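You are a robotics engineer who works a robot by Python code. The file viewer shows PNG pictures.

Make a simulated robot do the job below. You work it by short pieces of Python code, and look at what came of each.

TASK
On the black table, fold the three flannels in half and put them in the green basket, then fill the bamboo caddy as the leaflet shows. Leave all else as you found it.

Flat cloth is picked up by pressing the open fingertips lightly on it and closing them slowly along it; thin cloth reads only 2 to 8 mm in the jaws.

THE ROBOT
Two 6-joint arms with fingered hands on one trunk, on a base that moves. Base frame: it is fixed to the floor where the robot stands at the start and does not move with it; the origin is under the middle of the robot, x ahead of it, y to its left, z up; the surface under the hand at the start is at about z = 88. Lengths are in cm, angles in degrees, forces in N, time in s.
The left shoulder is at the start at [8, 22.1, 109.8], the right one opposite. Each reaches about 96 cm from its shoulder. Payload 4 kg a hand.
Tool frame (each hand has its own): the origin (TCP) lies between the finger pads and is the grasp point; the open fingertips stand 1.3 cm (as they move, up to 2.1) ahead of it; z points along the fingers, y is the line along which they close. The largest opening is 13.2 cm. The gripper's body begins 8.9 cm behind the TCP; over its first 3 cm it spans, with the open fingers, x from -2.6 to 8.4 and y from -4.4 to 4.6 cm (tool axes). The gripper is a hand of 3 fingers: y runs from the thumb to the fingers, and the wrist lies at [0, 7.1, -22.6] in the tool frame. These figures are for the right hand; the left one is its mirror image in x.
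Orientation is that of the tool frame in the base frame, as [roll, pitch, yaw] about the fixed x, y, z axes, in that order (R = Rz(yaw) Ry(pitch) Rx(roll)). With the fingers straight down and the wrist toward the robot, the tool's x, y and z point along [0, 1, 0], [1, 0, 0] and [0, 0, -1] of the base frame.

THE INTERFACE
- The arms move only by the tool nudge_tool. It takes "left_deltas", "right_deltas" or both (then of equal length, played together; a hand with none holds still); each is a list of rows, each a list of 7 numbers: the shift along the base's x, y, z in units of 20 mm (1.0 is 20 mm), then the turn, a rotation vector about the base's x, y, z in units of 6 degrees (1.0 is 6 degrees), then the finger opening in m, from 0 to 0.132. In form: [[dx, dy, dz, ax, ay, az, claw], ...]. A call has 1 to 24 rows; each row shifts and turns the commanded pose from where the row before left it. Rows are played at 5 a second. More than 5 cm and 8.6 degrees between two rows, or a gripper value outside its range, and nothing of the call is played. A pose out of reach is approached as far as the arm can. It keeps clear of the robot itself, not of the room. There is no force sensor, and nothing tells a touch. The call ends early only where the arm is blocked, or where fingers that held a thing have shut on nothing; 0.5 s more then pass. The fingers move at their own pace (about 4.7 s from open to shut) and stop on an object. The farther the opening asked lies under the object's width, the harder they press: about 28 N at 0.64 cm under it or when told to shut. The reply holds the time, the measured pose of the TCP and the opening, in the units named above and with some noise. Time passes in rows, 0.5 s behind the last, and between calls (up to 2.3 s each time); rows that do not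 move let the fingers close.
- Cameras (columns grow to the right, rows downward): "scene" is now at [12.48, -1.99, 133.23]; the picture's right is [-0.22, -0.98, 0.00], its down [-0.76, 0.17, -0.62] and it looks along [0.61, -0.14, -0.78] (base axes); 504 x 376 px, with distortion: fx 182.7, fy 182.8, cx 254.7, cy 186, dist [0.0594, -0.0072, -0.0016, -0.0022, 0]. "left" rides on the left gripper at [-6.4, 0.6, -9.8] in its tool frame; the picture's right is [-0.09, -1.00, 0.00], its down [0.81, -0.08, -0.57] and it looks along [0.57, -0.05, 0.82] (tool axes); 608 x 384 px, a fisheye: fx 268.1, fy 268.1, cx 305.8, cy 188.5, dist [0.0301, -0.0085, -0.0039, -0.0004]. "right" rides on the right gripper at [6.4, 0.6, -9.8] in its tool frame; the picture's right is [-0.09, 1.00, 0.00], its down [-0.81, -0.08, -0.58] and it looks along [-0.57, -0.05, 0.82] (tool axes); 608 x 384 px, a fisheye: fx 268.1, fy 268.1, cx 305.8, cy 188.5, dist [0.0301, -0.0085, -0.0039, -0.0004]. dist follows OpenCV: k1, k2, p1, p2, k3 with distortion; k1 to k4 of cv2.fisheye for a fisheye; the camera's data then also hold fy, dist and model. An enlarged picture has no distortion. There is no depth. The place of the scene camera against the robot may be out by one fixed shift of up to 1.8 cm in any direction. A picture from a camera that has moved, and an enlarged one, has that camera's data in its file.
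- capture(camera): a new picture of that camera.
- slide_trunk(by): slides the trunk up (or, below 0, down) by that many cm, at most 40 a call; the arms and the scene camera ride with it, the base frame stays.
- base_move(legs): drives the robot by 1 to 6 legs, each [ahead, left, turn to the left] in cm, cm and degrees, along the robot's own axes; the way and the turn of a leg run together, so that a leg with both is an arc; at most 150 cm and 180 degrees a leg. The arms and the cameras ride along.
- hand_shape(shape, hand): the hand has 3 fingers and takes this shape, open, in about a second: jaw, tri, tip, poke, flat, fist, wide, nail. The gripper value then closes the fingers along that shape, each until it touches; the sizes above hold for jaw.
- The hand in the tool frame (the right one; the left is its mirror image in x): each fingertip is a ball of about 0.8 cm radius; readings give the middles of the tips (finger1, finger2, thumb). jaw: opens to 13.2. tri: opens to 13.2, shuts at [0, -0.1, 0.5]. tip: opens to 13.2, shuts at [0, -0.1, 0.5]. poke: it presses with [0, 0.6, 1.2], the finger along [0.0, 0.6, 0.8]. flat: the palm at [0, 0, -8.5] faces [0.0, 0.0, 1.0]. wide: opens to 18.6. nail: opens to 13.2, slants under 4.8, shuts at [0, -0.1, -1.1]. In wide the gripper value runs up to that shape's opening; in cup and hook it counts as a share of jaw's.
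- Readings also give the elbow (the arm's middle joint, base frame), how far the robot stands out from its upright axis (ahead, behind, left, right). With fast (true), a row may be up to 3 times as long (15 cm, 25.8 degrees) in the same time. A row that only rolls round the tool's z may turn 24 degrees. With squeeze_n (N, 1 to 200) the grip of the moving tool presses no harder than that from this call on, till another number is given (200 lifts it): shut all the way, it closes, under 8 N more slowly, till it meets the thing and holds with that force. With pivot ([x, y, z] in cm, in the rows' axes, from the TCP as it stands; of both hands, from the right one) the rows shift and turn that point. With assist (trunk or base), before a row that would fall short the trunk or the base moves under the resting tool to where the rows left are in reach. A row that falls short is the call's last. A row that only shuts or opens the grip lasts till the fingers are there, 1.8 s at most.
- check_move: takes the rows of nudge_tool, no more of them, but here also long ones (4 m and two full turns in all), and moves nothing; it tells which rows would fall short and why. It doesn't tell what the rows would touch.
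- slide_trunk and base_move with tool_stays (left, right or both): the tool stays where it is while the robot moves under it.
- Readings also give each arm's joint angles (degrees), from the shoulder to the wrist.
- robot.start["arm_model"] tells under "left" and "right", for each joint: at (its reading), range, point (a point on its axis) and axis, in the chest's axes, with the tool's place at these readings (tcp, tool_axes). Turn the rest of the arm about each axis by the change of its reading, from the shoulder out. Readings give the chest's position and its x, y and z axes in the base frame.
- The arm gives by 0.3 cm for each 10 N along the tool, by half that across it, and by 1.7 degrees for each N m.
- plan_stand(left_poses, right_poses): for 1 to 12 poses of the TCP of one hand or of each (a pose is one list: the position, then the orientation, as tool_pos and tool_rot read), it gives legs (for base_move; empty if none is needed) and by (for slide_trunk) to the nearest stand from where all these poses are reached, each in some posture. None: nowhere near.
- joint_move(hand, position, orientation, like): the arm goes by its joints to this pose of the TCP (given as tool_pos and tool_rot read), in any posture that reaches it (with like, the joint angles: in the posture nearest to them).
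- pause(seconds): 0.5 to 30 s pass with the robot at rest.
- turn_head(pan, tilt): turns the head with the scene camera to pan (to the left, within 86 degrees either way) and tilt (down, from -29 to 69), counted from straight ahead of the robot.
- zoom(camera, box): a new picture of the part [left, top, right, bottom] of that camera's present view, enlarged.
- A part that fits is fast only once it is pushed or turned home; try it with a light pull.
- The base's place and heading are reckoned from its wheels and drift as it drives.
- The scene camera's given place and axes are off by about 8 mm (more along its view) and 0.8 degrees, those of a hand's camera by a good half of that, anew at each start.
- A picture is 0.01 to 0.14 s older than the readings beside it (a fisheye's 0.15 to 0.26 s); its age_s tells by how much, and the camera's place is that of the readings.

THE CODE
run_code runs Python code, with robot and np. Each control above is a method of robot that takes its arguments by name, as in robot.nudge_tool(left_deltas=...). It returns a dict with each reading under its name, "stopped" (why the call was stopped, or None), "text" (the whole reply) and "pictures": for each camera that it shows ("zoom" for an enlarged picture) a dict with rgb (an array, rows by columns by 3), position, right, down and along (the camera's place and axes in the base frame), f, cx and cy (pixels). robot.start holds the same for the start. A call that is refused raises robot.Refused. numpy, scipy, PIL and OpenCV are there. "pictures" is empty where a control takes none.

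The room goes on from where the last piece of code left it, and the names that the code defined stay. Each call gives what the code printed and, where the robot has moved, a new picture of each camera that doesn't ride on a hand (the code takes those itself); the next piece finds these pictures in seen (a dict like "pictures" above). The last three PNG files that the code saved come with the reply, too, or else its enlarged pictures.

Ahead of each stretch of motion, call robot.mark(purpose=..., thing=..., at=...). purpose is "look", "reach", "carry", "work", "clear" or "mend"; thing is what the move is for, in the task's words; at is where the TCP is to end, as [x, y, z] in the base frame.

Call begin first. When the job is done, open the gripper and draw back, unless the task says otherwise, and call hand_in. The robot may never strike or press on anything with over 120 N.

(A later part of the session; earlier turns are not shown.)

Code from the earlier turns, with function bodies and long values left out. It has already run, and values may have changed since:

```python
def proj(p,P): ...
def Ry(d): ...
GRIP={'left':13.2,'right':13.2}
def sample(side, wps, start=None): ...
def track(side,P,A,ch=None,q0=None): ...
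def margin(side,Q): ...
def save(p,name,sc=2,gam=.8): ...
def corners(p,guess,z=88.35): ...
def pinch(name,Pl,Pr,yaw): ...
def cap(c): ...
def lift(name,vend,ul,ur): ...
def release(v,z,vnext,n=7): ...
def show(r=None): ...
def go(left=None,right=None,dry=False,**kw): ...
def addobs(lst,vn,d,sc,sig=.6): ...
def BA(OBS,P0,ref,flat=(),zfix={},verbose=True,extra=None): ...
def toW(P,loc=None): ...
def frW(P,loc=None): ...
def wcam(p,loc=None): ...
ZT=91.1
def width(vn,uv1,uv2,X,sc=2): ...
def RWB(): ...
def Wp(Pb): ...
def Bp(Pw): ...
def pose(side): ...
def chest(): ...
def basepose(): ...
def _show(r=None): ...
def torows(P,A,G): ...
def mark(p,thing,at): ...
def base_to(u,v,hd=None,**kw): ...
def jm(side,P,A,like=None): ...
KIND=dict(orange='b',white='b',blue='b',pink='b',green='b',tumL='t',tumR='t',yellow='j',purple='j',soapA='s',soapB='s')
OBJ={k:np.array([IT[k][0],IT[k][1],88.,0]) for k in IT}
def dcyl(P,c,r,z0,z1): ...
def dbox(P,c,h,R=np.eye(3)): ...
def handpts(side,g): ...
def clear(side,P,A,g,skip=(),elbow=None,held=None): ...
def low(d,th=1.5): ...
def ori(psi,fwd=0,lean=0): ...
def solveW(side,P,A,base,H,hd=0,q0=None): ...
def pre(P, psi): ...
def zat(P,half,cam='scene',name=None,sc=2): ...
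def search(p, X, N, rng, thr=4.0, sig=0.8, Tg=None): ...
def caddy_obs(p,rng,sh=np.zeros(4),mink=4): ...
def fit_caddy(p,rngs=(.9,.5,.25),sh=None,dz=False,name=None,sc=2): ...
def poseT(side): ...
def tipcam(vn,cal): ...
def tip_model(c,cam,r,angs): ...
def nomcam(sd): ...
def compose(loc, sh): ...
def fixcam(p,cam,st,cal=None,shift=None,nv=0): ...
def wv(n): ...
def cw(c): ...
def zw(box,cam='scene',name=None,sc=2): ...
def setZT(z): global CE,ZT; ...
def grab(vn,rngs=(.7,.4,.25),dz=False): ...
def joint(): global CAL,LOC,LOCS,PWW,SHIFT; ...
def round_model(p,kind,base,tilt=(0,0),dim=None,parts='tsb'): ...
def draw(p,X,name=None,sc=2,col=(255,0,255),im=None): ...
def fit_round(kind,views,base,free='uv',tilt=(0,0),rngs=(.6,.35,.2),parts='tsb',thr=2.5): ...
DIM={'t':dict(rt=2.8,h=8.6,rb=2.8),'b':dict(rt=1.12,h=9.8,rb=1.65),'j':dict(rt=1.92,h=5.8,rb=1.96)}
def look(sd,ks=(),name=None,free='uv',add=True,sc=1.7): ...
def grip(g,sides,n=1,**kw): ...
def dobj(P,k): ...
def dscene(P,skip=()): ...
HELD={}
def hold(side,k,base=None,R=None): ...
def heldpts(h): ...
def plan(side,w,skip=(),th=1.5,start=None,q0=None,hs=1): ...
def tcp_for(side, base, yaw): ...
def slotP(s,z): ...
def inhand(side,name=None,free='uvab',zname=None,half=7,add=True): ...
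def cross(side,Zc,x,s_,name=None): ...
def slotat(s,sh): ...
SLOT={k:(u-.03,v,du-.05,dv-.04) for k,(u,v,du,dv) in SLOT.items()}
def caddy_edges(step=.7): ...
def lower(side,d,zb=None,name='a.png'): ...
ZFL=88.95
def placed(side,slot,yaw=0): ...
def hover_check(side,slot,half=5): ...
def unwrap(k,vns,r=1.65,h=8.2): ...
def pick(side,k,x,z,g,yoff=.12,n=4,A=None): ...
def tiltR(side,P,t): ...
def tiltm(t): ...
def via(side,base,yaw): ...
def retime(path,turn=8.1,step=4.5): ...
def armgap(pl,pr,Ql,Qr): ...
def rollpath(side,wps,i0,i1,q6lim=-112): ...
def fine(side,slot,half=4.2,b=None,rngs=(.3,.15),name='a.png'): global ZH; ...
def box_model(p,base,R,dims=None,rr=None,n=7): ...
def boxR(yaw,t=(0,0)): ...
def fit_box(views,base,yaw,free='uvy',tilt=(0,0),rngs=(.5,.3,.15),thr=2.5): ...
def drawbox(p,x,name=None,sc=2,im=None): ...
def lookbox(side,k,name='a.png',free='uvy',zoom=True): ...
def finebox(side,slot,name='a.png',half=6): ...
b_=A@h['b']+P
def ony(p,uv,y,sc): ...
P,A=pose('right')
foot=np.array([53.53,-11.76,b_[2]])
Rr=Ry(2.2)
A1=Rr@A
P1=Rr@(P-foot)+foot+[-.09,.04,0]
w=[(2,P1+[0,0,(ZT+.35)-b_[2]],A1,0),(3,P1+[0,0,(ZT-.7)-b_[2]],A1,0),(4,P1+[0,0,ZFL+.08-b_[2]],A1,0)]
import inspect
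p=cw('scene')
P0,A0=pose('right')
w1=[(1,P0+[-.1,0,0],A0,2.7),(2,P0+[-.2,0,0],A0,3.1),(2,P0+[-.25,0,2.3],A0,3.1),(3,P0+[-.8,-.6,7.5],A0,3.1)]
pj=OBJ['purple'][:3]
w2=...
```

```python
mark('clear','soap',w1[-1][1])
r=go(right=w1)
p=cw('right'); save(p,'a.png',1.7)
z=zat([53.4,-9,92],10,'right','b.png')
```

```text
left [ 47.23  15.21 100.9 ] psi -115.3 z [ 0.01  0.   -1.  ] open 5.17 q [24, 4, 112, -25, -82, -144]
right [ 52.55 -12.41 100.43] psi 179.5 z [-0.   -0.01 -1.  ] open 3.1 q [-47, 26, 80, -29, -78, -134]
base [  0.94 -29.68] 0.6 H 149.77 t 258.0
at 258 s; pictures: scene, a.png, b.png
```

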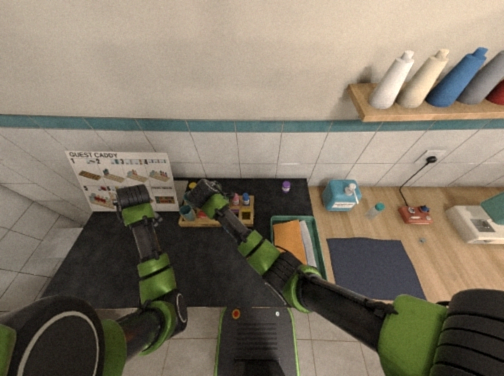

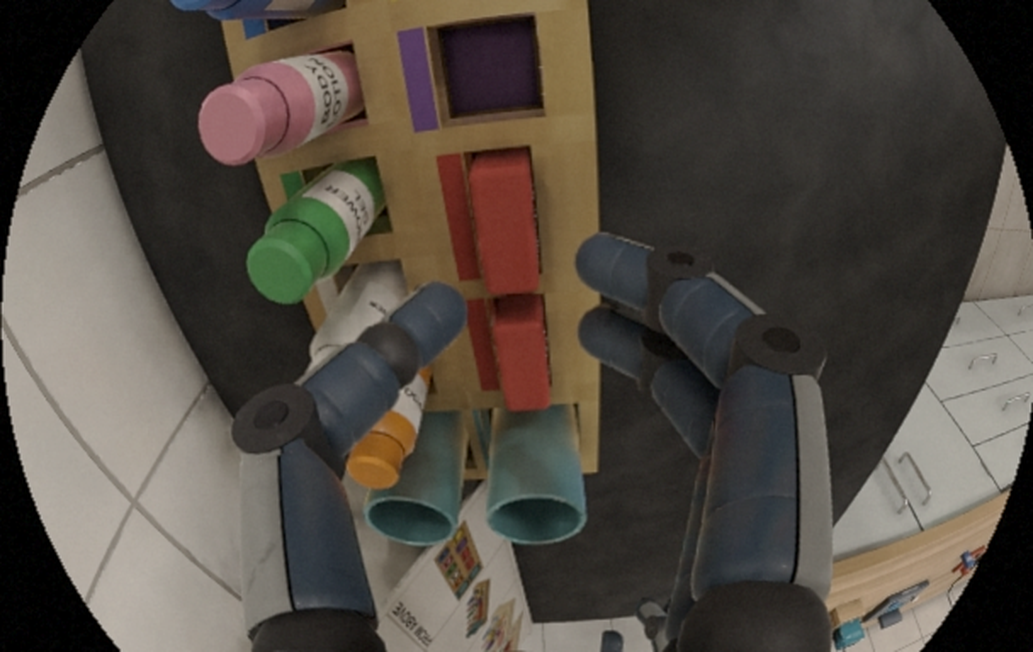

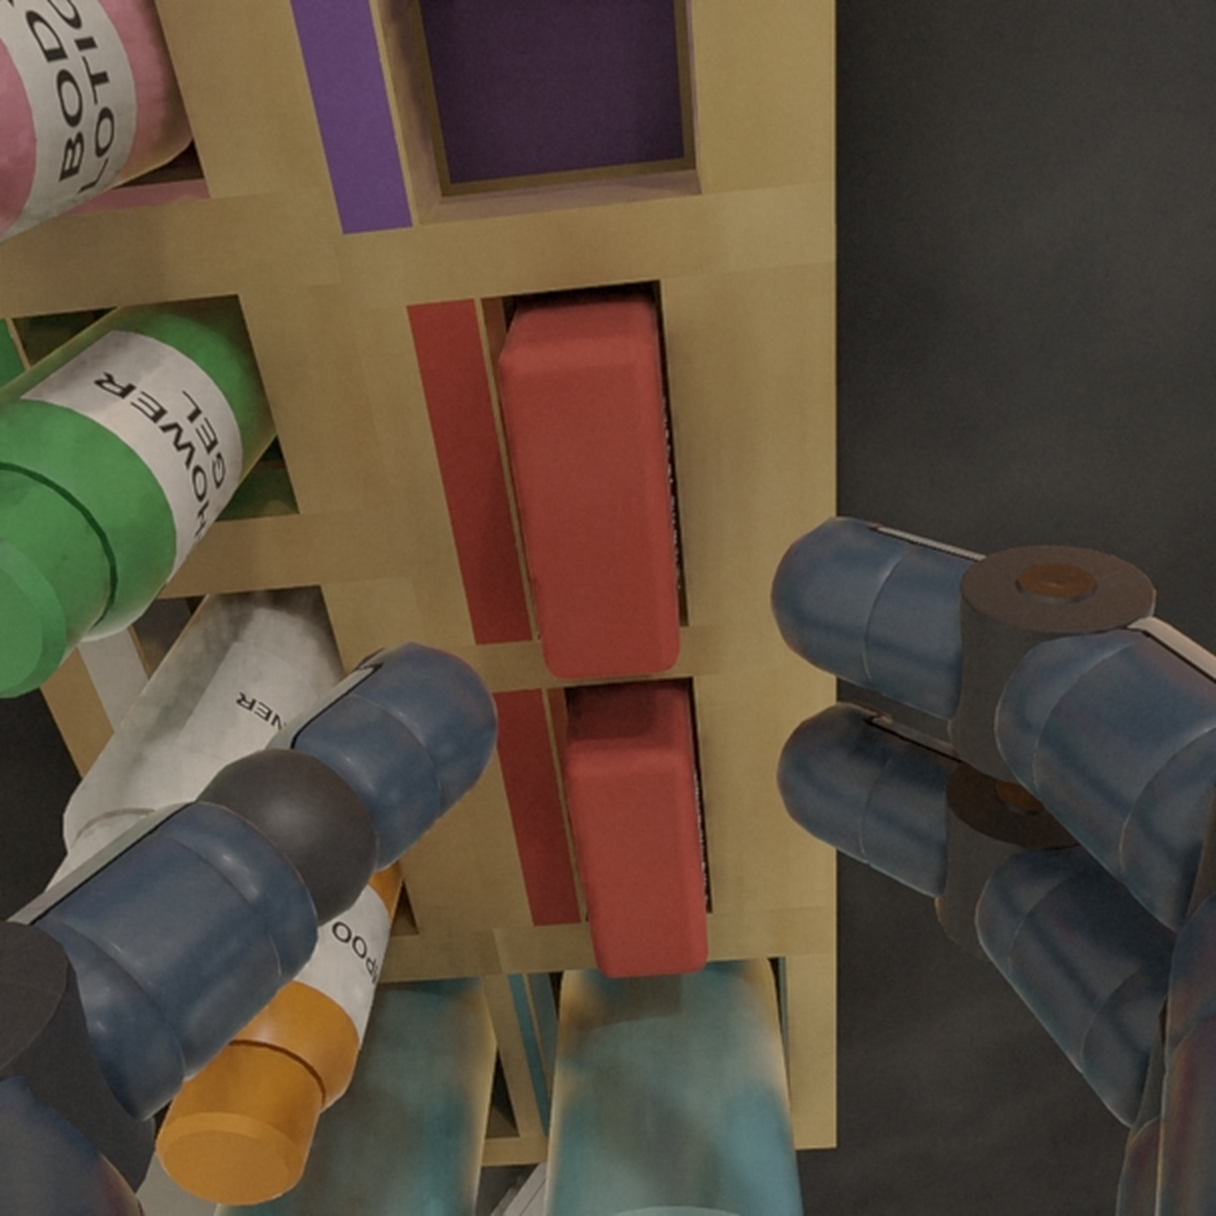

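```python
pj=OBJ['purple'][:3].copy(); yj=OBJ['yellow'][:3].copy()
wr=[(3,[54,-20,103],ori(168),4.0),(5,[63,-36,102.5],ori(150),5.4),(3,[pj[0]-.6,pj[1]+.6,99.5],ori(142),5.4),(3,[pj[0],pj[1],96.6],ori(142),5.4)]
pr=sample('right',wr); Qr=plan('right',pr)
for psi in (-110,-118,-125):
    wl=[(2,[47.5,14,101.5],ori(-115),5.2),(3,[52,6,102.5],ori(-116),5.2),(3,[61,2.2,102.5],ori(psi),5.2),(3,[yj[0]-.8,yj[1]-1.0,100.3],ori(psi),5.2),(3,[yj[0],yj[1]-.1,96.6],ori(psi),5.2)]
    pl=sample('left',wl); Ql=plan('left',pl,th=2.5); print(armgap(pl,pr,Ql,Qr))
    Ql=plan('left',wl+[(4,[yj[0],yj[1],93.5],ori(psi),5.2)],th=2.5)
z=zat([69,6,95],14,'scene','a.png')
z=zat([70.5,-45,91],7,'scene','b.png')
```

```text
right rows 14 step 4.5 turn 3.8 margins [ 60.  86.  55. 133.  29.  38.] dq 7.0 clear {} held {}
left rows 14 step 3.7 turn 2.0 margins [ 83.  70.  35. 127.  22.  29.] dq 9.0 clear {'orange': 2.5, 'yellow': 1.7, 'leaflet': 1.2} held {}
(np.float64(7.7), 0)
left rows 18 step 3.7 turn 2.0 margins [ 83.  70.  35. 126.  22.  29.] dq 9.0 clear {'orange': 2.5, 'yellow': 0.6, 'caddy': 1.9, 'leaflet': 1.2} held {}
left rows 14 step 3.7 turn 0.7 margins [ 83.  70.  35. 130.  24.  29.] dq 8.0 clear {'orange': 2.5, 'yellow': 1.7, 'tumR': 2.4, 'leaflet': 1.3} held {}
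(np.float64(7.7), 0)
left rows 18 step 3.7 turn 0.7 margins [ 83.  70.  35. 129.  24.  29.] dq 8.0 clear {'orange': 2.5, 'yellow': 0.6, 'tumR': 2.1, 'caddy': 1.6, 'leaflet': 1.3} held {}
left rows 14 step 3.7 turn 3.0 margins [ 83.  70.  35. 132.  24.  29.] dq 8.0 clear {'yellow': 1.7, 'tumR': 2.0, 'leaflet': 1.4} held {}
(np.float64(7.7), 0)
left rows 18 step 3.7 turn 3.0 margins [ 83.  70.  35. 132.  24.  29.] dq 8.0 clear {'yellow': 0.6, 'tumR': 1.6, 'caddy': 1.4, 'leaflet': 1.0} held {}
at 258 s; pictures: a.png, b.png
```

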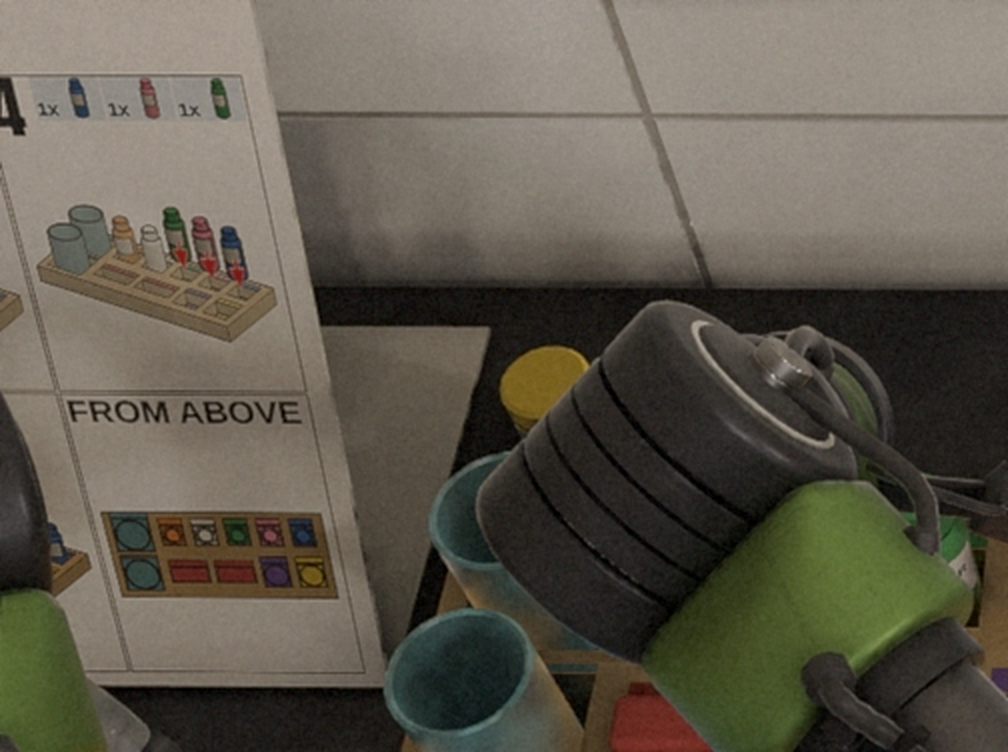

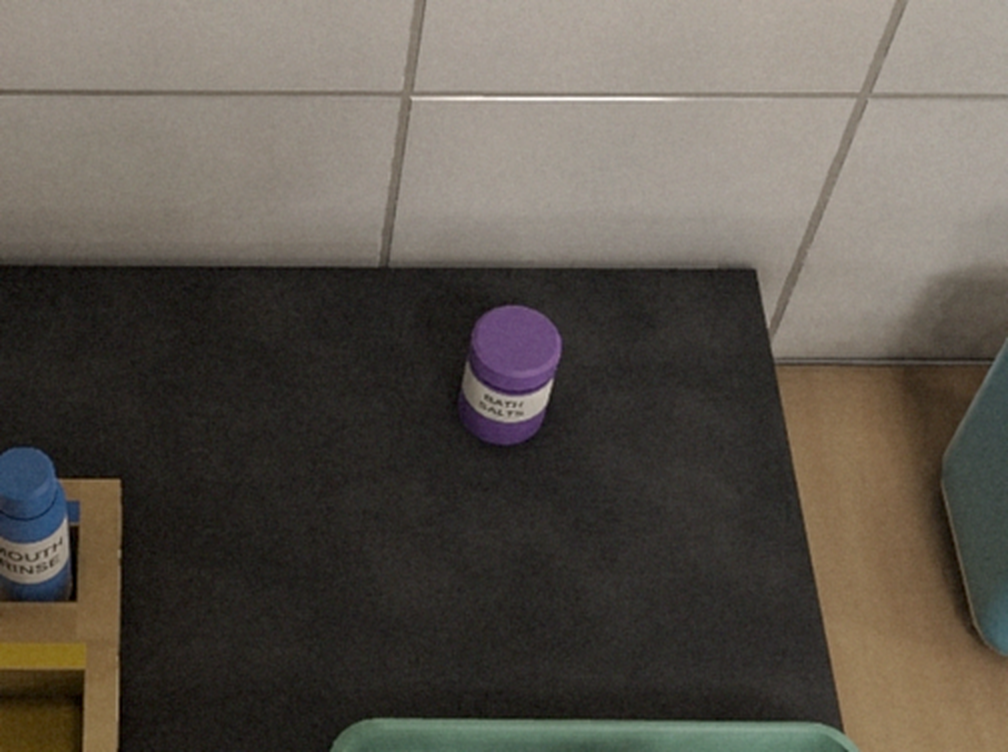

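```python
t=np.linspace(-1,1,40)
E=np.array([[0,-21.5,15.4*s] for s in t]+[[0,21.5*s,15.4] for s in t]+[[0,21.5*s,-15.4] for s in t])@Ry(29.7).T+[64.7,31.3,101.4]
z=zat([65,12,102],24,'scene'); draw(z,E,'a.png',2)
p=cw('right'); draw(p,E,'b.png',1.7)
p=cw('left'); draw(p,E,'c.png',1.7)
for psi in(-118,):
  for ln in (0,4,8,-4):
    A=ori(psi,0,ln)
    for zz in (93.5,96.6,100):
        S=handpts('left',5.2); X=S[:,:3]@A.T+[yj[0],yj[1],zz]; d=dscene(X)['leaflet']-S[:,3]; i=d.argmin(); print(psi,ln,A[:,2].round(2),zz,round(d[i],1),S[i].round(1),X[i].round(1))
```

```text
-118 0 [ 0.  0. -1.] 93.5 1.6 [  0.   -1.8 -13.    2.9] [ 70.1   5.7 106.5]
-118 0 [ 0.  0. -1.] 96.6 1.2 [  0.   -1.8 -13.    2.9] [ 70.1   5.7 109.6]
-118 0 [ 0.  0. -1.] 100 1.2 [  0.   -1.8 -11.    2.9] [ 70.1   5.7 111. ]
-118 4 [ 0.    0.07 -1.  ] 93.5 2.4 [  0.   -1.8 -13.    2.9] [ 70.1   4.8 106.6]
-118 4 [ 0.    0.07 -1.  ] 96.6 2.1 [  0.   -1.8 -13.    2.9] [ 70.1   4.8 109.7]
-118 4 [ 0.    0.07 -1.  ] 100 1.9 [  0.   -1.8 -11.    2.9] [ 70.1   5.  111.1]
-118 8 [ 0.    0.14 -0.99] 93.5 3.1 [ -6.6   0.6 -10.6   2.1] [ 63.1   5.2 104.4]
-118 8 [ 0.    0.14 -0.99] 96.6 2.8 [  0.   -1.8 -11.    2.9] [ 70.1   4.2 107.7]
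-118 8 [ 0.    0.14 -0.99] 100 2.7 [  0.   -1.8 -11.    2.9] [ 70.1   4.2 111.1]
-118 -4 [ 0.   -0.07 -1.  ] 93.5 0.8 [  0.   -1.8 -13.    2.9] [ 70.1   6.6 106.4]
-118 -4 [ 0.   -0.07 -1.  ] 96.6 0.3 [  0.   -1.8 -13.    2.9] [ 70.1   6.6 109.5]
-118 -4 [ 0.   -0.07 -1.  ] 100 0.3 [  0.   -1.8 -13.    2.9] [ 70.1   6.6 112.9]
at 258 s; pictures: a.png, b.png, c.png
```

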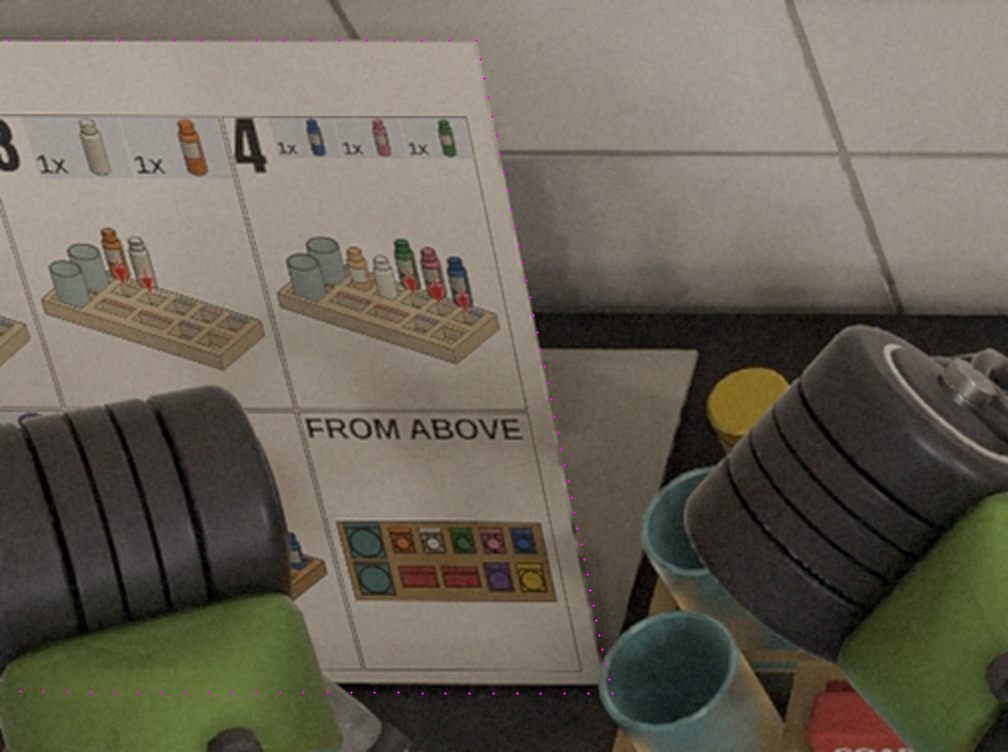

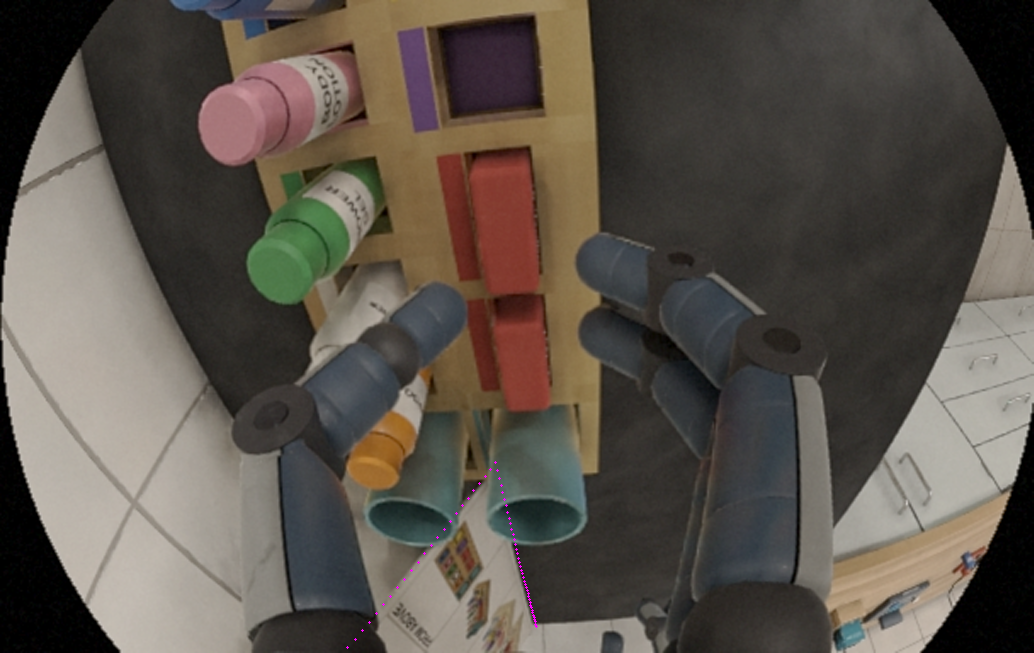

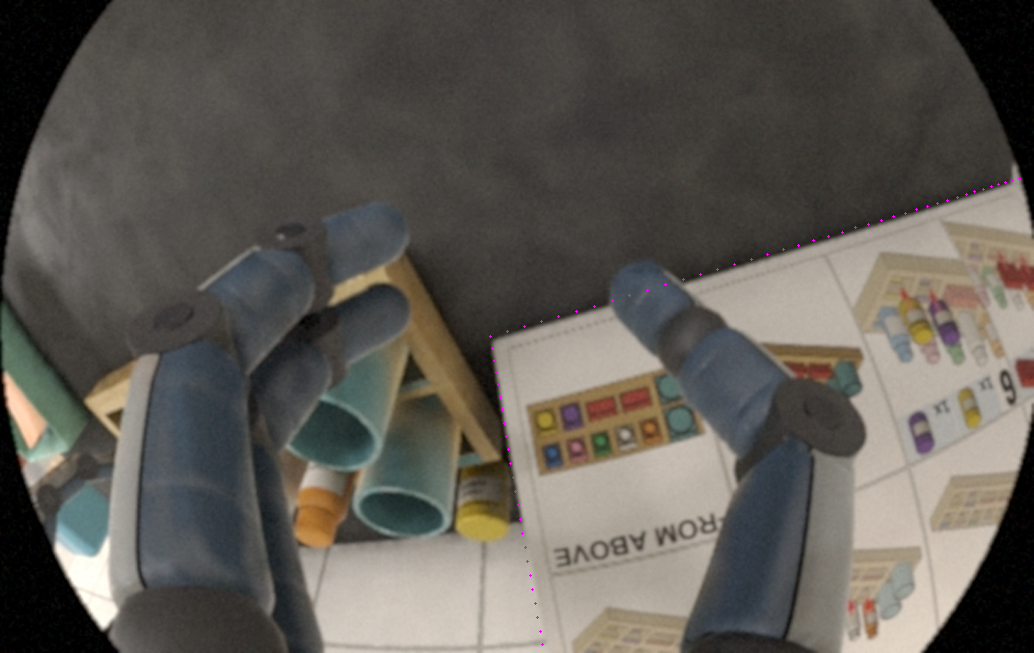

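```python
AY=ori(-115,0,4)
wl=[(2,[47.5,14,101.5],ori(-115),5.2),(3,[52,5.5,102.5],ori(-115,0,2),5.2),(3,[61,1.8,102.5],AY,5.2),(3,[yj[0]-.7,yj[1]-1.1,100.3],AY,5.3),(3,[yj[0],yj[1]-.25,96.6],AY,5.3)]
pl=sample('left',wl); Ql=plan('left',pl,th=2.5); print(armgap(pl,pr,Ql,Qr))
Ql2=plan('left',wl+[(4,[yj[0],yj[1],93.5],AY,5.3)],th=2.5)
ok=go(left=wl,right=wr,dry=True)
if ok:
    mark('reach','purple and yellow jars',[pj[0],pj[1],93.5])
    r=go(left=wl,right=wr)
    vr,fr=look('right',['purple'],'a.png',add=False)
    vl,fl=look('left',['yellow'],'b.png',add=False)
```

```text
left rows 14 step 3.9 turn 0.7 margins [ 83.  70.  35. 124.  24.  29.] dq 9.0 clear {'orange': 2.2, 'yellow': 1.8, 'leaflet': 2.0} held {}
(np.float64(7.7), 0)
left rows 18 step 3.9 turn 0.7 margins [ 83.  70.  35. 123.  24.  29.] dq 9.0 clear {'orange': 2.2, 'yellow': 0.6, 'tumR': 2.5, 'caddy': 1.6, 'leaflet': 2.0} held {}
left margins [ 83.  70.  35. 124.  24.  29.] end [   3.   33.    0.   61.  -40.  -75. -115.] maxstep 9.0
right margins [ 60.  86.  55. 133.  29.  38.] end [ -10.   31.    0.   64.  -31.  -70. -127.] maxstep 7.0
every row is in reach
left [69.26  3.7  96.58] psi -114.9 z [ 0.    0.07 -1.  ] open 5.24 q [3, 32, 63, -40, -76, -115]
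right [ 70.5  -45.1   96.64] psi 142.3 z [ 0. -0. -1.] open 5.38 q [-11, 30, 66, -31, -70, -128]
base [  0.94 -29.68] 0.6 H 149.77 t 262.4
R41 purple [ 70.33 -45.02  88.2    0.     0.  ] 46/46 was [ 70.48 -45.01  88.2 ]
L42 yellow [69.41  4.24 88.2   0.    0.  ] 47/47 was [69.25  4.15 88.2 ]
at 262 s; pictures: scene, a.png, b.png
```

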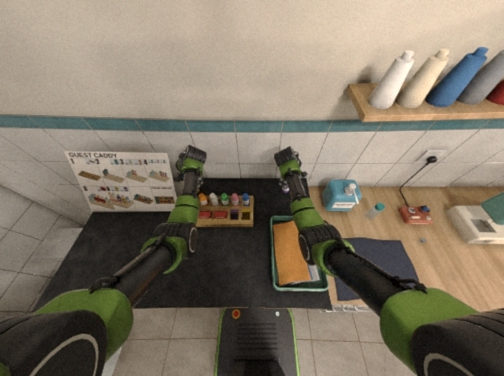

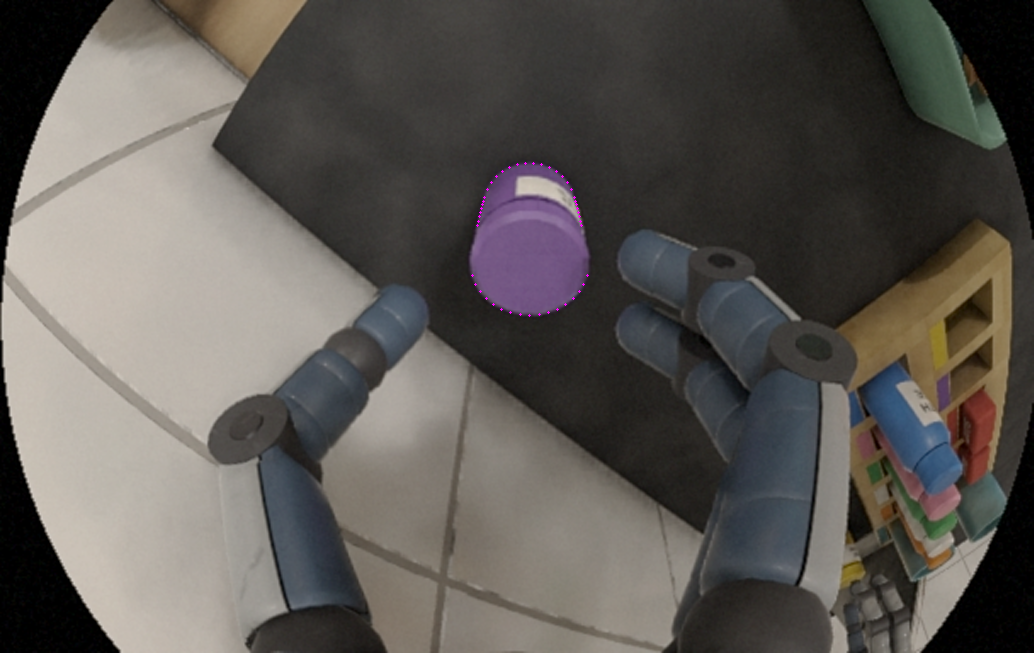

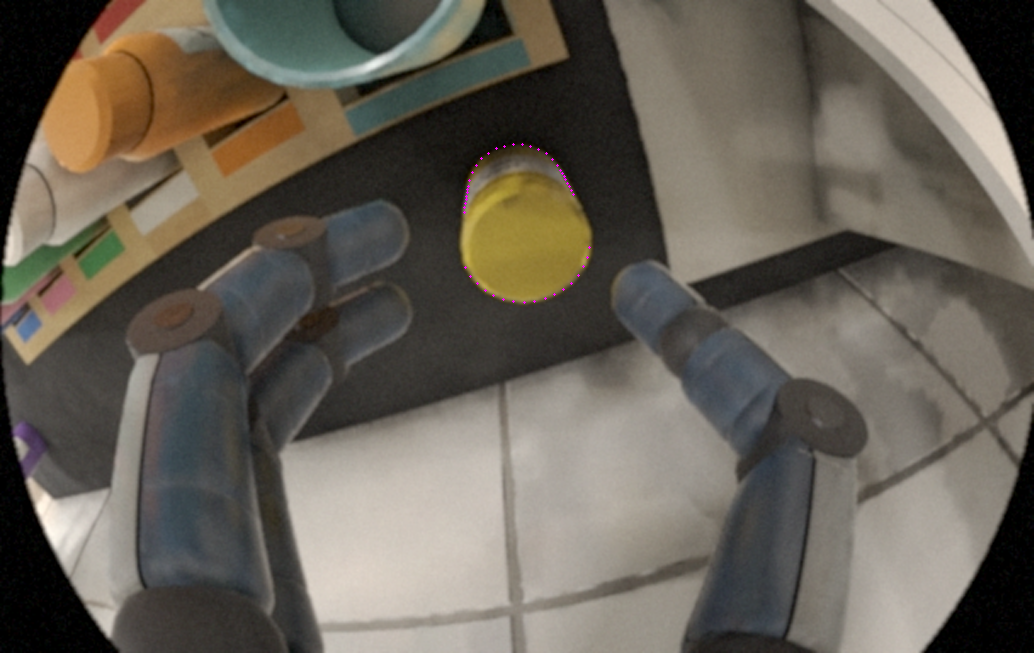

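```python
print(KIND['purple'],DIM[KIND['purple']])
z=zat([70.33,-45.02,91.3],4,'scene'); 
t=np.linspace(0,2*np.pi,50); ring=lambda c,zz,r=1.96:np.c_[c[0]+r*np.cos(t),c[1]+r*np.sin(t),np.full(50,zz)]
x,q=fit_round(KIND['purple'],[z],fr['purple'][:3],'uv'); print(x,q)
draw(z,np.r_[ring(x,93.05)],'a.png',2)
zl=zat([69.41,4.24,92],4,'left','b.png',1.2)
zr=zat([70.33,-45.02,92],4,'right','c.png',1.2)
print(fit_round(KIND['yellow'],[zl],fl['yellow'][:3],'uv'),fit_round(KIND['purple'],[zr],fr['purple'][:3],'uv'))
```

```text
j {'rt': 1.92, 'h': 5.8, 'rb': 1.96}
[ 70.46 -44.96  88.2    0.     0.     1.92   5.8    1.96] 30/35
(array([69.46,  4.26, 88.2 ,  0.  ,  0.  ,  1.92,  5.8 ,  1.96]), '47/47') (array([ 70.34, -44.96,  88.2 ,   0.  ,   0.  ,   1.92,   5.8 ,   1.96]), '46/46')
at 262 s; pictures: a.png, b.png, c.png
```

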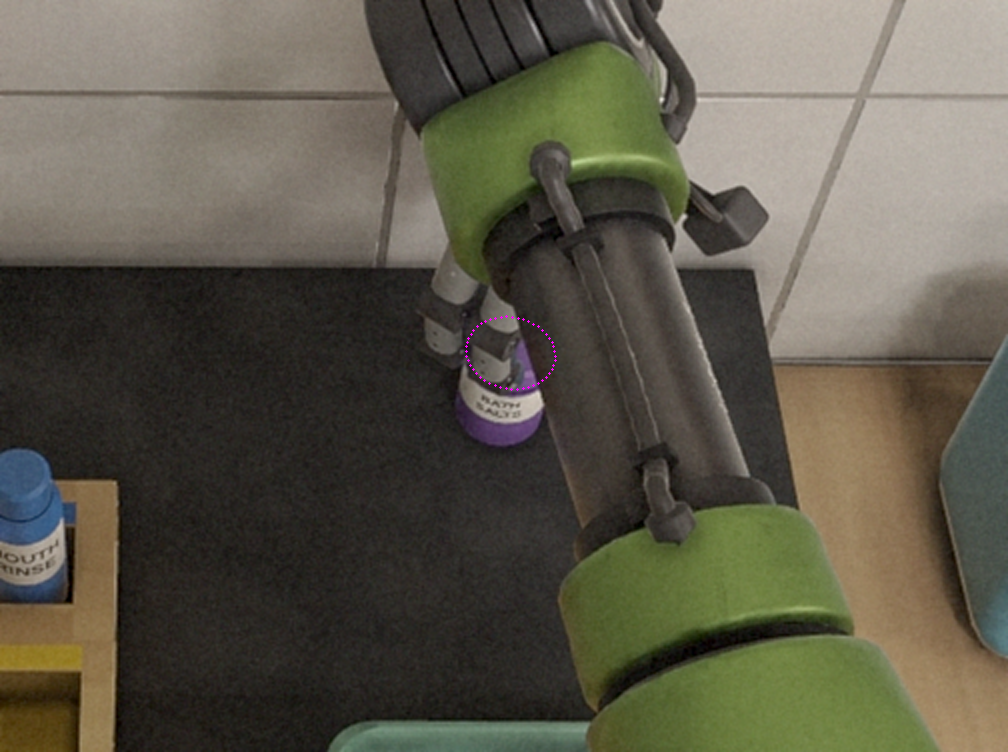

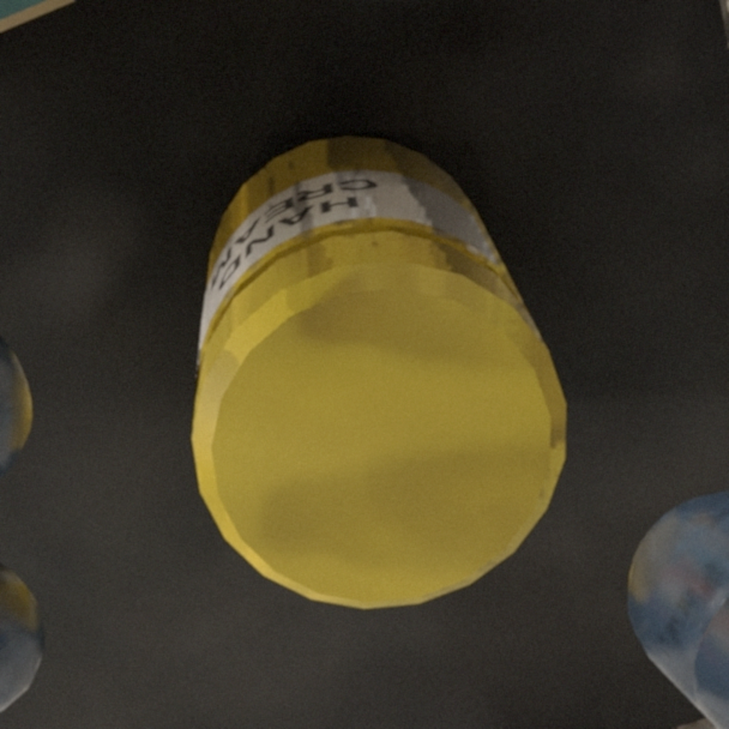

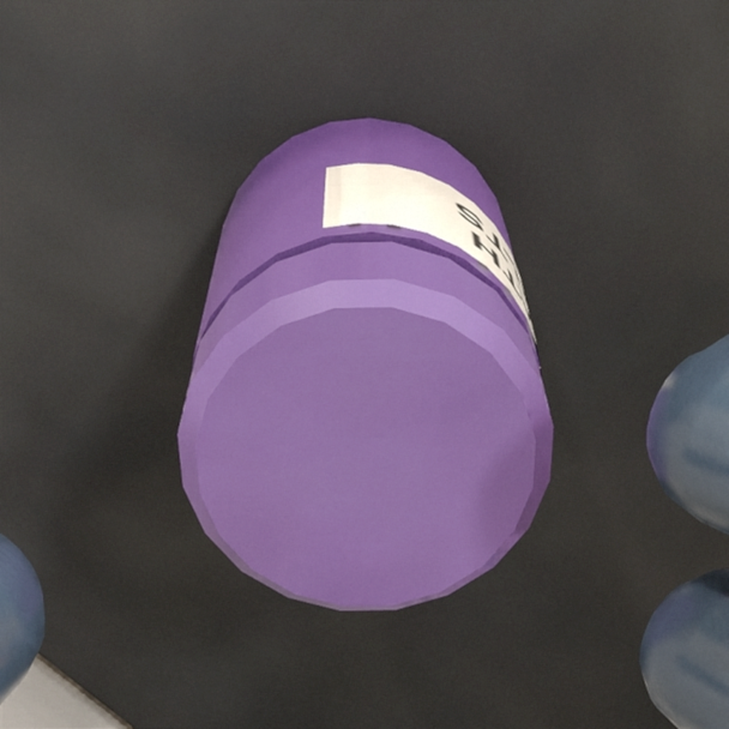

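```python
OBJ['purple'][:2]=[70.35,-44.98]; OBJ['yellow'][:2]=[69.44,4.25]
def gp(side,k,z,yoff=.05):
    A=pose(side)[1]; x=OBJ[k]; return np.array([x[0],x[1],z-.45])-yoff*A[:,1]-.45*A[:,2],A
Pr,Ar=gp('right','purple',93.55); Pl,Al=gp('left','yellow',93.55)
wr=[(4,Pr,Ar,5.2)]; wl=[(1,Pl+[0,-.05,2.2],Al,5.3),(3,Pl,Al,5.2)]
plan('right',wr); plan('left',wl,th=2.5)
r=go(left=wl,right=wr)
if r['ok']:
    r=grip(0,['left','right'],squeeze_n=10)
    vr,fr=look('right',['purple'],'a.png',add=False,free='uvab')
    vl,fl=look('left',['yellow'],'b.png',add=False,free='uvab')
```

```text
right rows 4 step 0.8 turn 0.0 margins [ 96.  93.  58. 132.  45.  45.] dq 1.0 clear {'purple': 0.6} held {}
left rows 4 step 1.0 turn 0.0 margins [104.  91.  53. 123.  40.  57.] dq 2.0 clear {'yellow': 0.6, 'caddy': 1.8, 'leaflet': 2.0} held {}
left [69.53  4.29 93.61] psi -114.9 z [ 0.    0.07 -1.  ] open 5.24 q [3, 33, 56, -41, -71, -111]
right [ 70.42 -44.97  93.54] psi 142.3 z [ 0. -0. -1.] open 5.24 q [-11, 31, 61, -32, -66, -124]
base [  0.94 -29.68] 0.6 H 149.77 t 263.7
left [69.52  4.27 93.6 ] psi -114.9 z [ 0.    0.07 -1.  ] open 3.22 q [3, 33, 56, -41, -71, -111]
right [ 70.42 -44.98  93.51] psi 142.3 z [ 0. -0. -1.] open 3.24 q [-11, 31, 60, -32, -66, -124]
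base [  0.94 -29.68] 0.6 H 149.77 t 265.6
[[[-1.23, 2.44, 0.49], [1.18, 2.43, 0.48], [0.04, -2.42, 0.43]], [[1.18, 2.43, 0.5], [-1.17, 2.41, 0.62], [0.02, -2.37, 0.41]]]
R43 purple [ 70.35 -45.    88.2   -0.8    0.16] 39/45 was [ 70.35 -44.98  88.2 ]
L44 yellow [69.38  4.2  88.2  -0.12 -0.83] 41/44 was [69.44  4.25 88.2 ]
at 266 s; pictures: scene, a.png, b.png
```

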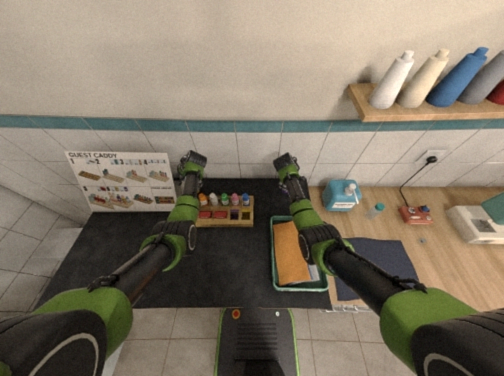

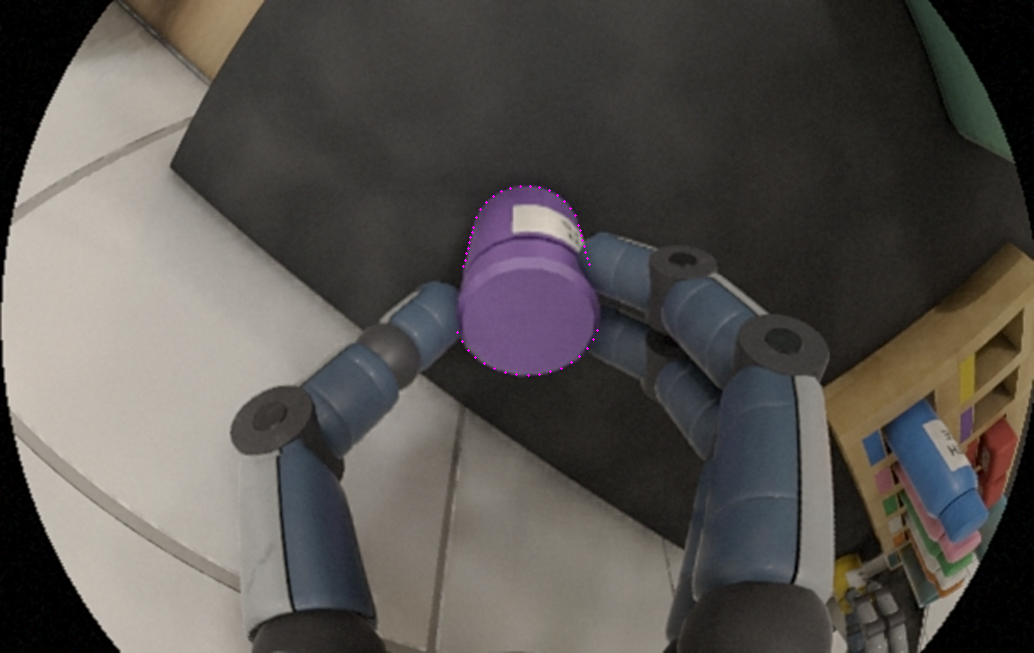

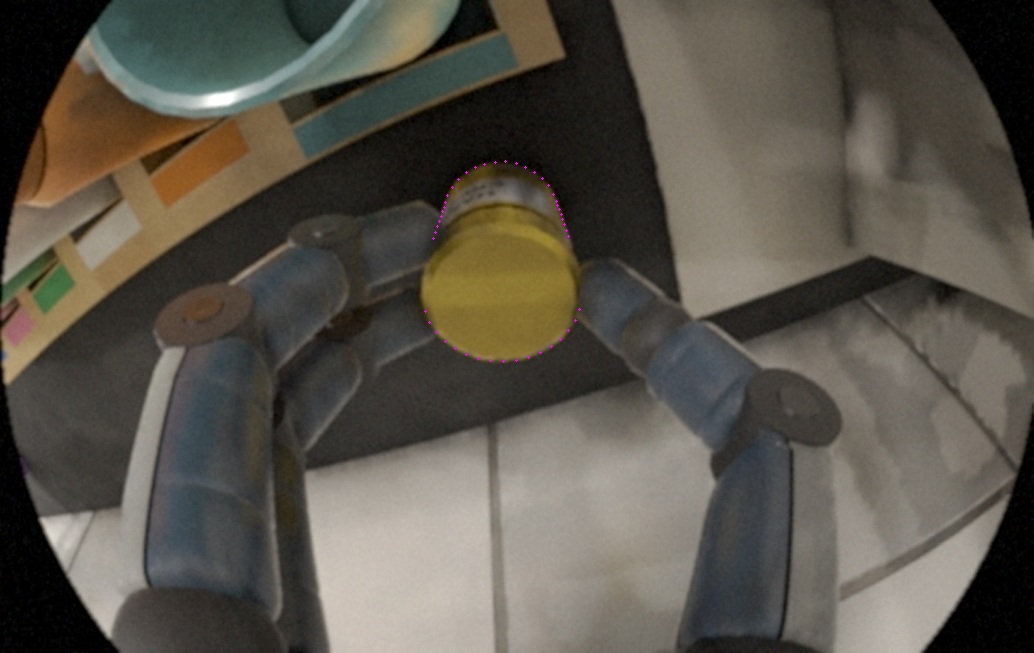

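```python
hold('right','purple',np.array([70.36,-44.98,88.2])); hold('left','yellow',np.array([69.42,4.22,88.2]))
def still(side,n):
    P,A=pose(side); return (np.repeat(P[None],n,0),np.repeat(A[None],n,0),np.full(n,GRIP[side]))
def V(side,n,b,yaw): P,A=via(side,b,yaw); return (n,P,A,0)
bp=OBJ['purple'][:3].copy(); by=OBJ['yellow'][:3].copy()
wr=[V('right',2,bp+[-.3,.2,2.5],-8),V('right',3,[62,-40.5,95.5],-6),V('right',3,[53.5,-32,95.5],-3),V('right',3,[52.6,-21.5,94.2],0),V('right',3,slotP('purple',ZT+.7),0)]
pr=sample('right',wr); Qr=plan('right',pr,th=3,hs=2); pl=still('left',len(Qr)); Ql=track('left',pl[0],pl[1]); print('purple first',armgap(pl,pr,Ql,Qr))
wl=[V('left',2,by+[.1,-.6,3],10),V('left',3,[69,-3,98],8),V('left',3,[64,-12,101],5),V('left',3,[55.5,-21,100.5],2),V('left',2,[53.3,-24,97],0),V('left',3,slotP('yellow',ZT+.7),0)]
pl=sample('left',wl); Ql=plan('left',pl,th=3,hs=2); pr=still('right',len(Ql)); Qr=track('right',pr[0],pr[1]); print('yellow first',armgap(pl,pr,Ql,Qr))
```

```text
right rows 14 step 4.5 turn 1.0 margins [ 63.  79.  48. 126.  23.  42.] dq 10.0 clear {'pink': 2.2, 'soapB': 2.8} held {'soapB': 1.7, 'table': 2.5, 'caddy': 0.7, 'basket': 2.4}
purple first (np.float64(-1.8), 14)
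left rows 16 step 4.6 turn 1.0 margins [ 76.  80.  48. 118.   9.  52.] dq 5.0 clear {'tumR': 2.7, 'caddy': 2.2, 'leaflet': 2.2} held {'green': 2.2, 'pink': 2.0, 'white': 3.0, 'caddy': 0.7}
yellow first (np.float64(0.4), 16)
at 266 s; pictures: none, as the robot has not moved
```

```python
def gapat(Pl,Al,Pr,Ar):
    pl=sample('left',[(12,Pl,Al,0)]); pr=sample('right',[(12,Pr,Ar,0)])
    Ql=track('left',pl[0],pl[1]); Qr=track('right',pr[0],pr[1])
    g=armgap(tuple(x[-1:] for x in pl),tuple(x[-1:] for x in pr),Ql[-1:],Qr[-1:])[0]
    return g,margin('left',Ql[-1:]).round(0),margin('right',Qr[-1:]).round(0)
print('yellow first')
for yaw in (0,-8,-15):
  for zb in (ZT+.7,ZFL):
    for d,yr in (([0,0,0],-8),([0,-3,2],-8),([0,-3,2],8),([0,0,8],0),([-2,-5,7],0)):
        print(yaw,zb,d,yr,gapat(*via('left',slotP('yellow',zb),yaw),*via('right',bp+d,yr)))
print('purple first')
for b,yl in (([69,3,99],10),([62,3,100],10),([55,5,100],10),([50,8,100],0),([48,11,98],0)):
    print(b,gapat(*via('left',b,yl),*via('right',slotP('purple',ZT+.7),0)),gapat(*via('left',b,yl),*via('right',slotP('purple',ZFL),0))[0])
```

```text
yellow first
0 92.02519155368189 [0, 0, 0] -8 (np.float64(0.4), array([ 76.,  80.,  56., 120.,  16.,  68.]), array([ 96.,  93.,  58., 132.,  50.,  48.]))
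0 92.02519155368189 [0, -3, 2] -8 (np.float64(2.5), array([ 76.,  80.,  56., 120.,  16.,  68.]), array([ 99.,  94.,  63., 134.,  48.,  43.]))
0 92.02519155368189 [0, -3, 2] 8 (np.float64(3.6), array([ 76.,  80.,  56., 120.,  16.,  68.]), array([101.,  93.,  67., 143.,  54.,  25.]))
0 92.02519155368189 [0, 0, 8] 0 (np.float64(1.0), array([ 76.,  80.,  56., 120.,  16.,  68.]), array([ 97.,  94.,  72., 138.,  42.,  33.]))
0 92.02519155368189 [-2, -5, 7] 0 (np.float64(4.2), array([ 76.,  80.,  56., 120.,  16.,  68.]), array([102.,  91.,  67., 141.,  42.,  28.]))
0 88.95 [0, 0, 0] -8 (np.float64(0.2), array([ 76.,  80.,  61., 120.,  19.,  71.]), array([ 96.,  93.,  58., 132.,  50.,  48.]))
0 88.95 [0, -3, 2] -8 (np.float64(2.6), array([ 76.,  80.,  61., 120.,  19.,  71.]), array([ 99.,  94.,  63., 134.,  48.,  43.]))
0 88.95 [0, -3, 2] 8 (np.float64(3.6), array([ 76.,  80.,  61., 120.,  19.,  71.]), array([101.,  93.,  67., 143.,  54.,  25.]))
0 88.95 [0, 0, 8] 0 (np.float64(2.0), array([ 76.,  80.,  61., 120.,  19.,  71.]), array([ 97.,  94.,  72., 138.,  42.,  33.]))
0 88.95 [-2, -5, 7] 0 (np.float64(4.8), array([ 76.,  80.,  61., 120.,  19.,  71.]), array([102.,  91.,  67., 141.,  42.,  28.]))
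-8 92.02519155368189 [0, 0, 0] -8 (np.float64(1.2), array([ 76.,  78.,  54., 121.,  21.,  61.]), array([ 96.,  93.,  58., 132.,  50.,  48.]))
-8 92.02519155368189 [0, -3, 2] -8 (np.float64(3.3), array([ 76.,  78.,  54., 121.,  21.,  61.]), array([ 99.,  94.,  63., 134.,  48.,  43.]))
-8 92.02519155368189 [0, -3, 2] 8 (np.float64(4.4), array([ 76.,  78.,  54., 121.,  21.,  61.]), array([101.,  93.,  67., 143.,  54.,  25.]))
-8 92.02519155368189 [0, 0, 8] 0 (np.float64(1.9), array([ 76.,  78.,  54., 121.,  21.,  61.]), array([ 97.,  94.,  72., 138.,  42.,  33.]))
-8 92.02519155368189 [-2, -5, 7] 0 (np.float64(5.0), array([ 76.,  78.,  54., 121.,  21.,  61.]), array([102.,  91.,  67., 141.,  42.,  28.]))
-8 88.95 [0, 0, 0] -8 (np.float64(1.2), array([ 76.,  78.,  58., 121.,  24.,  65.]), array([ 96.,  93.,  58., 132.,  50.,  48.]))
-8 88.95 [0, -3, 2] -8 (np.float64(3.4), array([ 76.,  78.,  58., 121.,  24.,  65.]), array([ 99.,  94.,  63., 134.,  48.,  43.]))
-8 88.95 [0, -3, 2] 8 (np.float64(4.5), array([ 76.,  78.,  58., 121.,  24.,  65.]), array([101.,  93.,  67., 143.,  54.,  25.]))
-8 88.95 [0, 0, 8] 0 (np.float64(2.7), array([ 76.,  78.,  58., 121.,  24.,  65.]), array([ 97.,  94.,  72., 138.,  42.,  33.]))
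-8 88.95 [-2, -5, 7] 0 (np.float64(5.6), array([ 76.,  78.,  58., 121.,  24.,  65.]), array([102.,  91.,  67., 141.,  42.,  28.]))
-15 92.02519155368189 [0, 0, 0] -8 (np.float64(1.9), array([ 76.,  77.,  52., 123.,  25.,  56.]), array([ 96.,  93.,  58., 132.,  50.,  48.]))
-15 92.02519155368189 [0, -3, 2] -8 (np.float64(4.0), array([ 76.,  77.,  52., 123.,  25.,  56.]), array([ 99.,  94.,  63., 134.,  48.,  43.]))
-15 92.02519155368189 [0, -3, 2] 8 (np.float64(5.2), array([ 76.,  77.,  52., 123.,  25.,  56.]), array([101.,  93.,  67., 143.,  54.,  25.]))
-15 92.02519155368189 [0, 0, 8] 0 (np.float64(2.5), array([ 76.,  77.,  52., 123.,  25.,  56.]), array([ 97.,  94.,  72., 138.,  42.,  33.]))
-15 92.02519155368189 [-2, -5, 7] 0 (np.float64(5.8), array([ 76.,  77.,  52., 123.,  25.,  56.]), array([102.,  91.,  67., 141.,  42.,  28.]))
-15 88.95 [0, 0, 0] -8 (np.float64(1.9), array([ 76.,  76.,  56., 123.,  29.,  59.]), array([ 96.,  93.,  58., 132.,  50.,  48.]))
-15 88.95 [0, -3, 2] -8 (np.float64(4.1), array([ 76.,  76.,  56., 123.,  29.,  59.]), array([ 99.,  94.,  63., 134.,  48.,  43.]))
-15 88.95 [0, -3, 2] 8 (np.float64(5.2), array([ 76.,  76.,  56., 123.,  29.,  59.]), array([101.,  93.,  67., 143.,  54.,  25.]))
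-15 88.95 [0, 0, 8] 0 (np.float64(3.3), array([ 76.,  76.,  56., 123.,  29.,  59.]), array([ 97.,  94.,  72., 138.,  42.,  33.]))
-15 88.95 [-2, -5, 7] 0 (np.float64(6.4), array([ 76.,  76.,  56., 123.,  29.,  59.]), array([102.,  91.,  67., 141.,  42.,  28.]))
purple first
[69, 3, 99] (np.float64(-2.1), array([105.,  91.,  72., 125.,  30.,  50.]), array([ 63.,  90.,  70., 126.,  27.,  62.])) -1.0
[62, 3, 100] (np.float64(-1.9), array([105.,  88.,  54., 126.,  23.,  44.]), array([ 63.,  90.,  70., 126.,  27.,  62.])) -0.7
[55, 5, 100] (np.float64(0.4), array([102.,  79.,  40., 127.,  21.,  40.]), array([ 63.,  90.,  70., 126.,  27.,  62.])) 1.6
[50, 8, 100] (np.float64(4.2), array([ 95.,  71.,  30., 135.,  27.,  26.]), array([ 63.,  90.,  70., 126.,  27.,  62.])) 5.7
[48, 11, 98] (np.float64(6.5), array([ 90.,  68.,  30., 138.,  32.,  24.]), array([ 63.,  90.,  70., 126.,  27.,  62.])) 7.6
at 266 s; pictures: none, as the robot has not moved
```

```python
wl=[V('left',2,by+[.1,-.7,3],10),V('left',3,[69.3,-3,98.5],5),V('left',3,[64,-12.5,101],-3),V('left',3,[55.5,-21,100.6],-7),V('left',2,[53.3,-23.8,97],-7),V('left',3,slotP('yellow',ZT+.7),-7)]
wr=[V('right',3,bp+[-.2,-.4,2.2],-8),V('right',6,bp+[-2,-5,7],0),V('right',7,bp+[-2,-5,7],0)]
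pl=sample('left',wl); Ql=plan('left',pl,th=3,hs=2); pr=sample('right',wr); Qr=plan('right',pr,th=6,hs=3); print(armgap(pl,pr,Ql,Qr))
ok=go(left=wl,right=wr,dry=True)
```

```text
left rows 16 step 4.5 turn 2.7 margins [ 76.  79.  45. 120.  13.  47.] dq 6.0 clear {'tumR': 2.7, 'caddy': 2.2, 'leaflet': 2.3} held {'green': 2.2, 'pink': 2.1, 'caddy': 0.7}
right rows 16 step 1.6 turn 1.3 margins [ 96.  91.  57. 132.  42.  28.] dq 3.0 clear {'wall': 3.6, 'table': 4.0, 'refill': 4.6} held {'table': 2.2}
(np.float64(4.9), 15)
left margins [ 76.  79.  45. 120.  13.  47.] end [ -31.   13.    0.   93.  -43.  -95. -110.] maxstep 6.0
right margins [ 96.  91.  57. 132.  42.  28.] end [  -5.   25.    0.   80.  -23.  -73. -144.] maxstep 3.0
every row is in reach
at 266 s; pictures: scene
```

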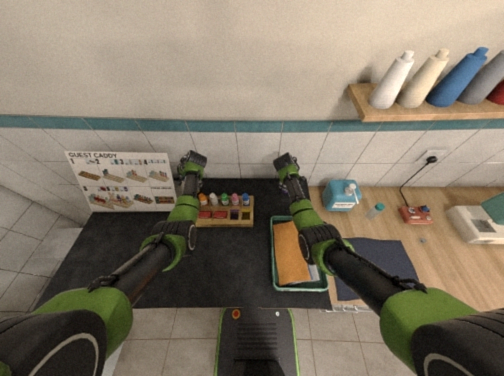

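```python
p=cw('scene')
from scipy.optimize import least_squares
s=least_squares(lambda x:proj(p,np.array([78.9,x[0],x[1]]))[0]-[348.5,84.5],[-60,130]); print('shelf back-left corner',s.x)
s2=least_squares(lambda x:proj(p,np.array([x[0],x[1],s.x[1]]))[0]-[364,116],[65,-60]); print('front-left',s2.x)
Pw=pr[0][-1]+pr[1][-1]@np.array([0,7.1,-22.6]); print('right wrist',Pw)
if ok and (s.x[0]<-60 or s.x[1]>138):
    mark('carry','yellow jar',via('left',slotP('yellow',ZFL),-7)[0])
    r=go(left=wl,right=wr)
    x,s_=inhand('left','b.png')
    o=fine('left','yellow',b=x[:3])
```

```text
shelf back-left corner [-60.42 139.89]
front-left [ 61.5 -60.1]
right wrist [ 62.21 -46.35 123.08]
left [ 53.4  -24.18  97.45] psi -132.1 z [ 0.02  0.07 -1.  ] open 3.15 q [-31, 12, 93, -43, -95, -110]
right [ 68.38 -50.1  100.56] psi 149.9 z [-0. -0. -1.] open 3.13 q [-5, 25, 81, -23, -73, -144]
base [  0.94 -29.68] 0.6 H 149.77 t 269.8
L45 yellow expected [ 53.29 -24.21  92.05] seen [ 53.28 -24.23  92.05  -0.85  -0.9 ] 40/45 | caddy [-0.02  0.11 -0.13 -0.  ] 91 158
foot [ 53.35 -24.27  92.05] 14/14 slot [ 53.31 -23.92] 24 26 off [ 0.04 -0.34]
at 270 s; pictures: scene, b.png, a.png
```

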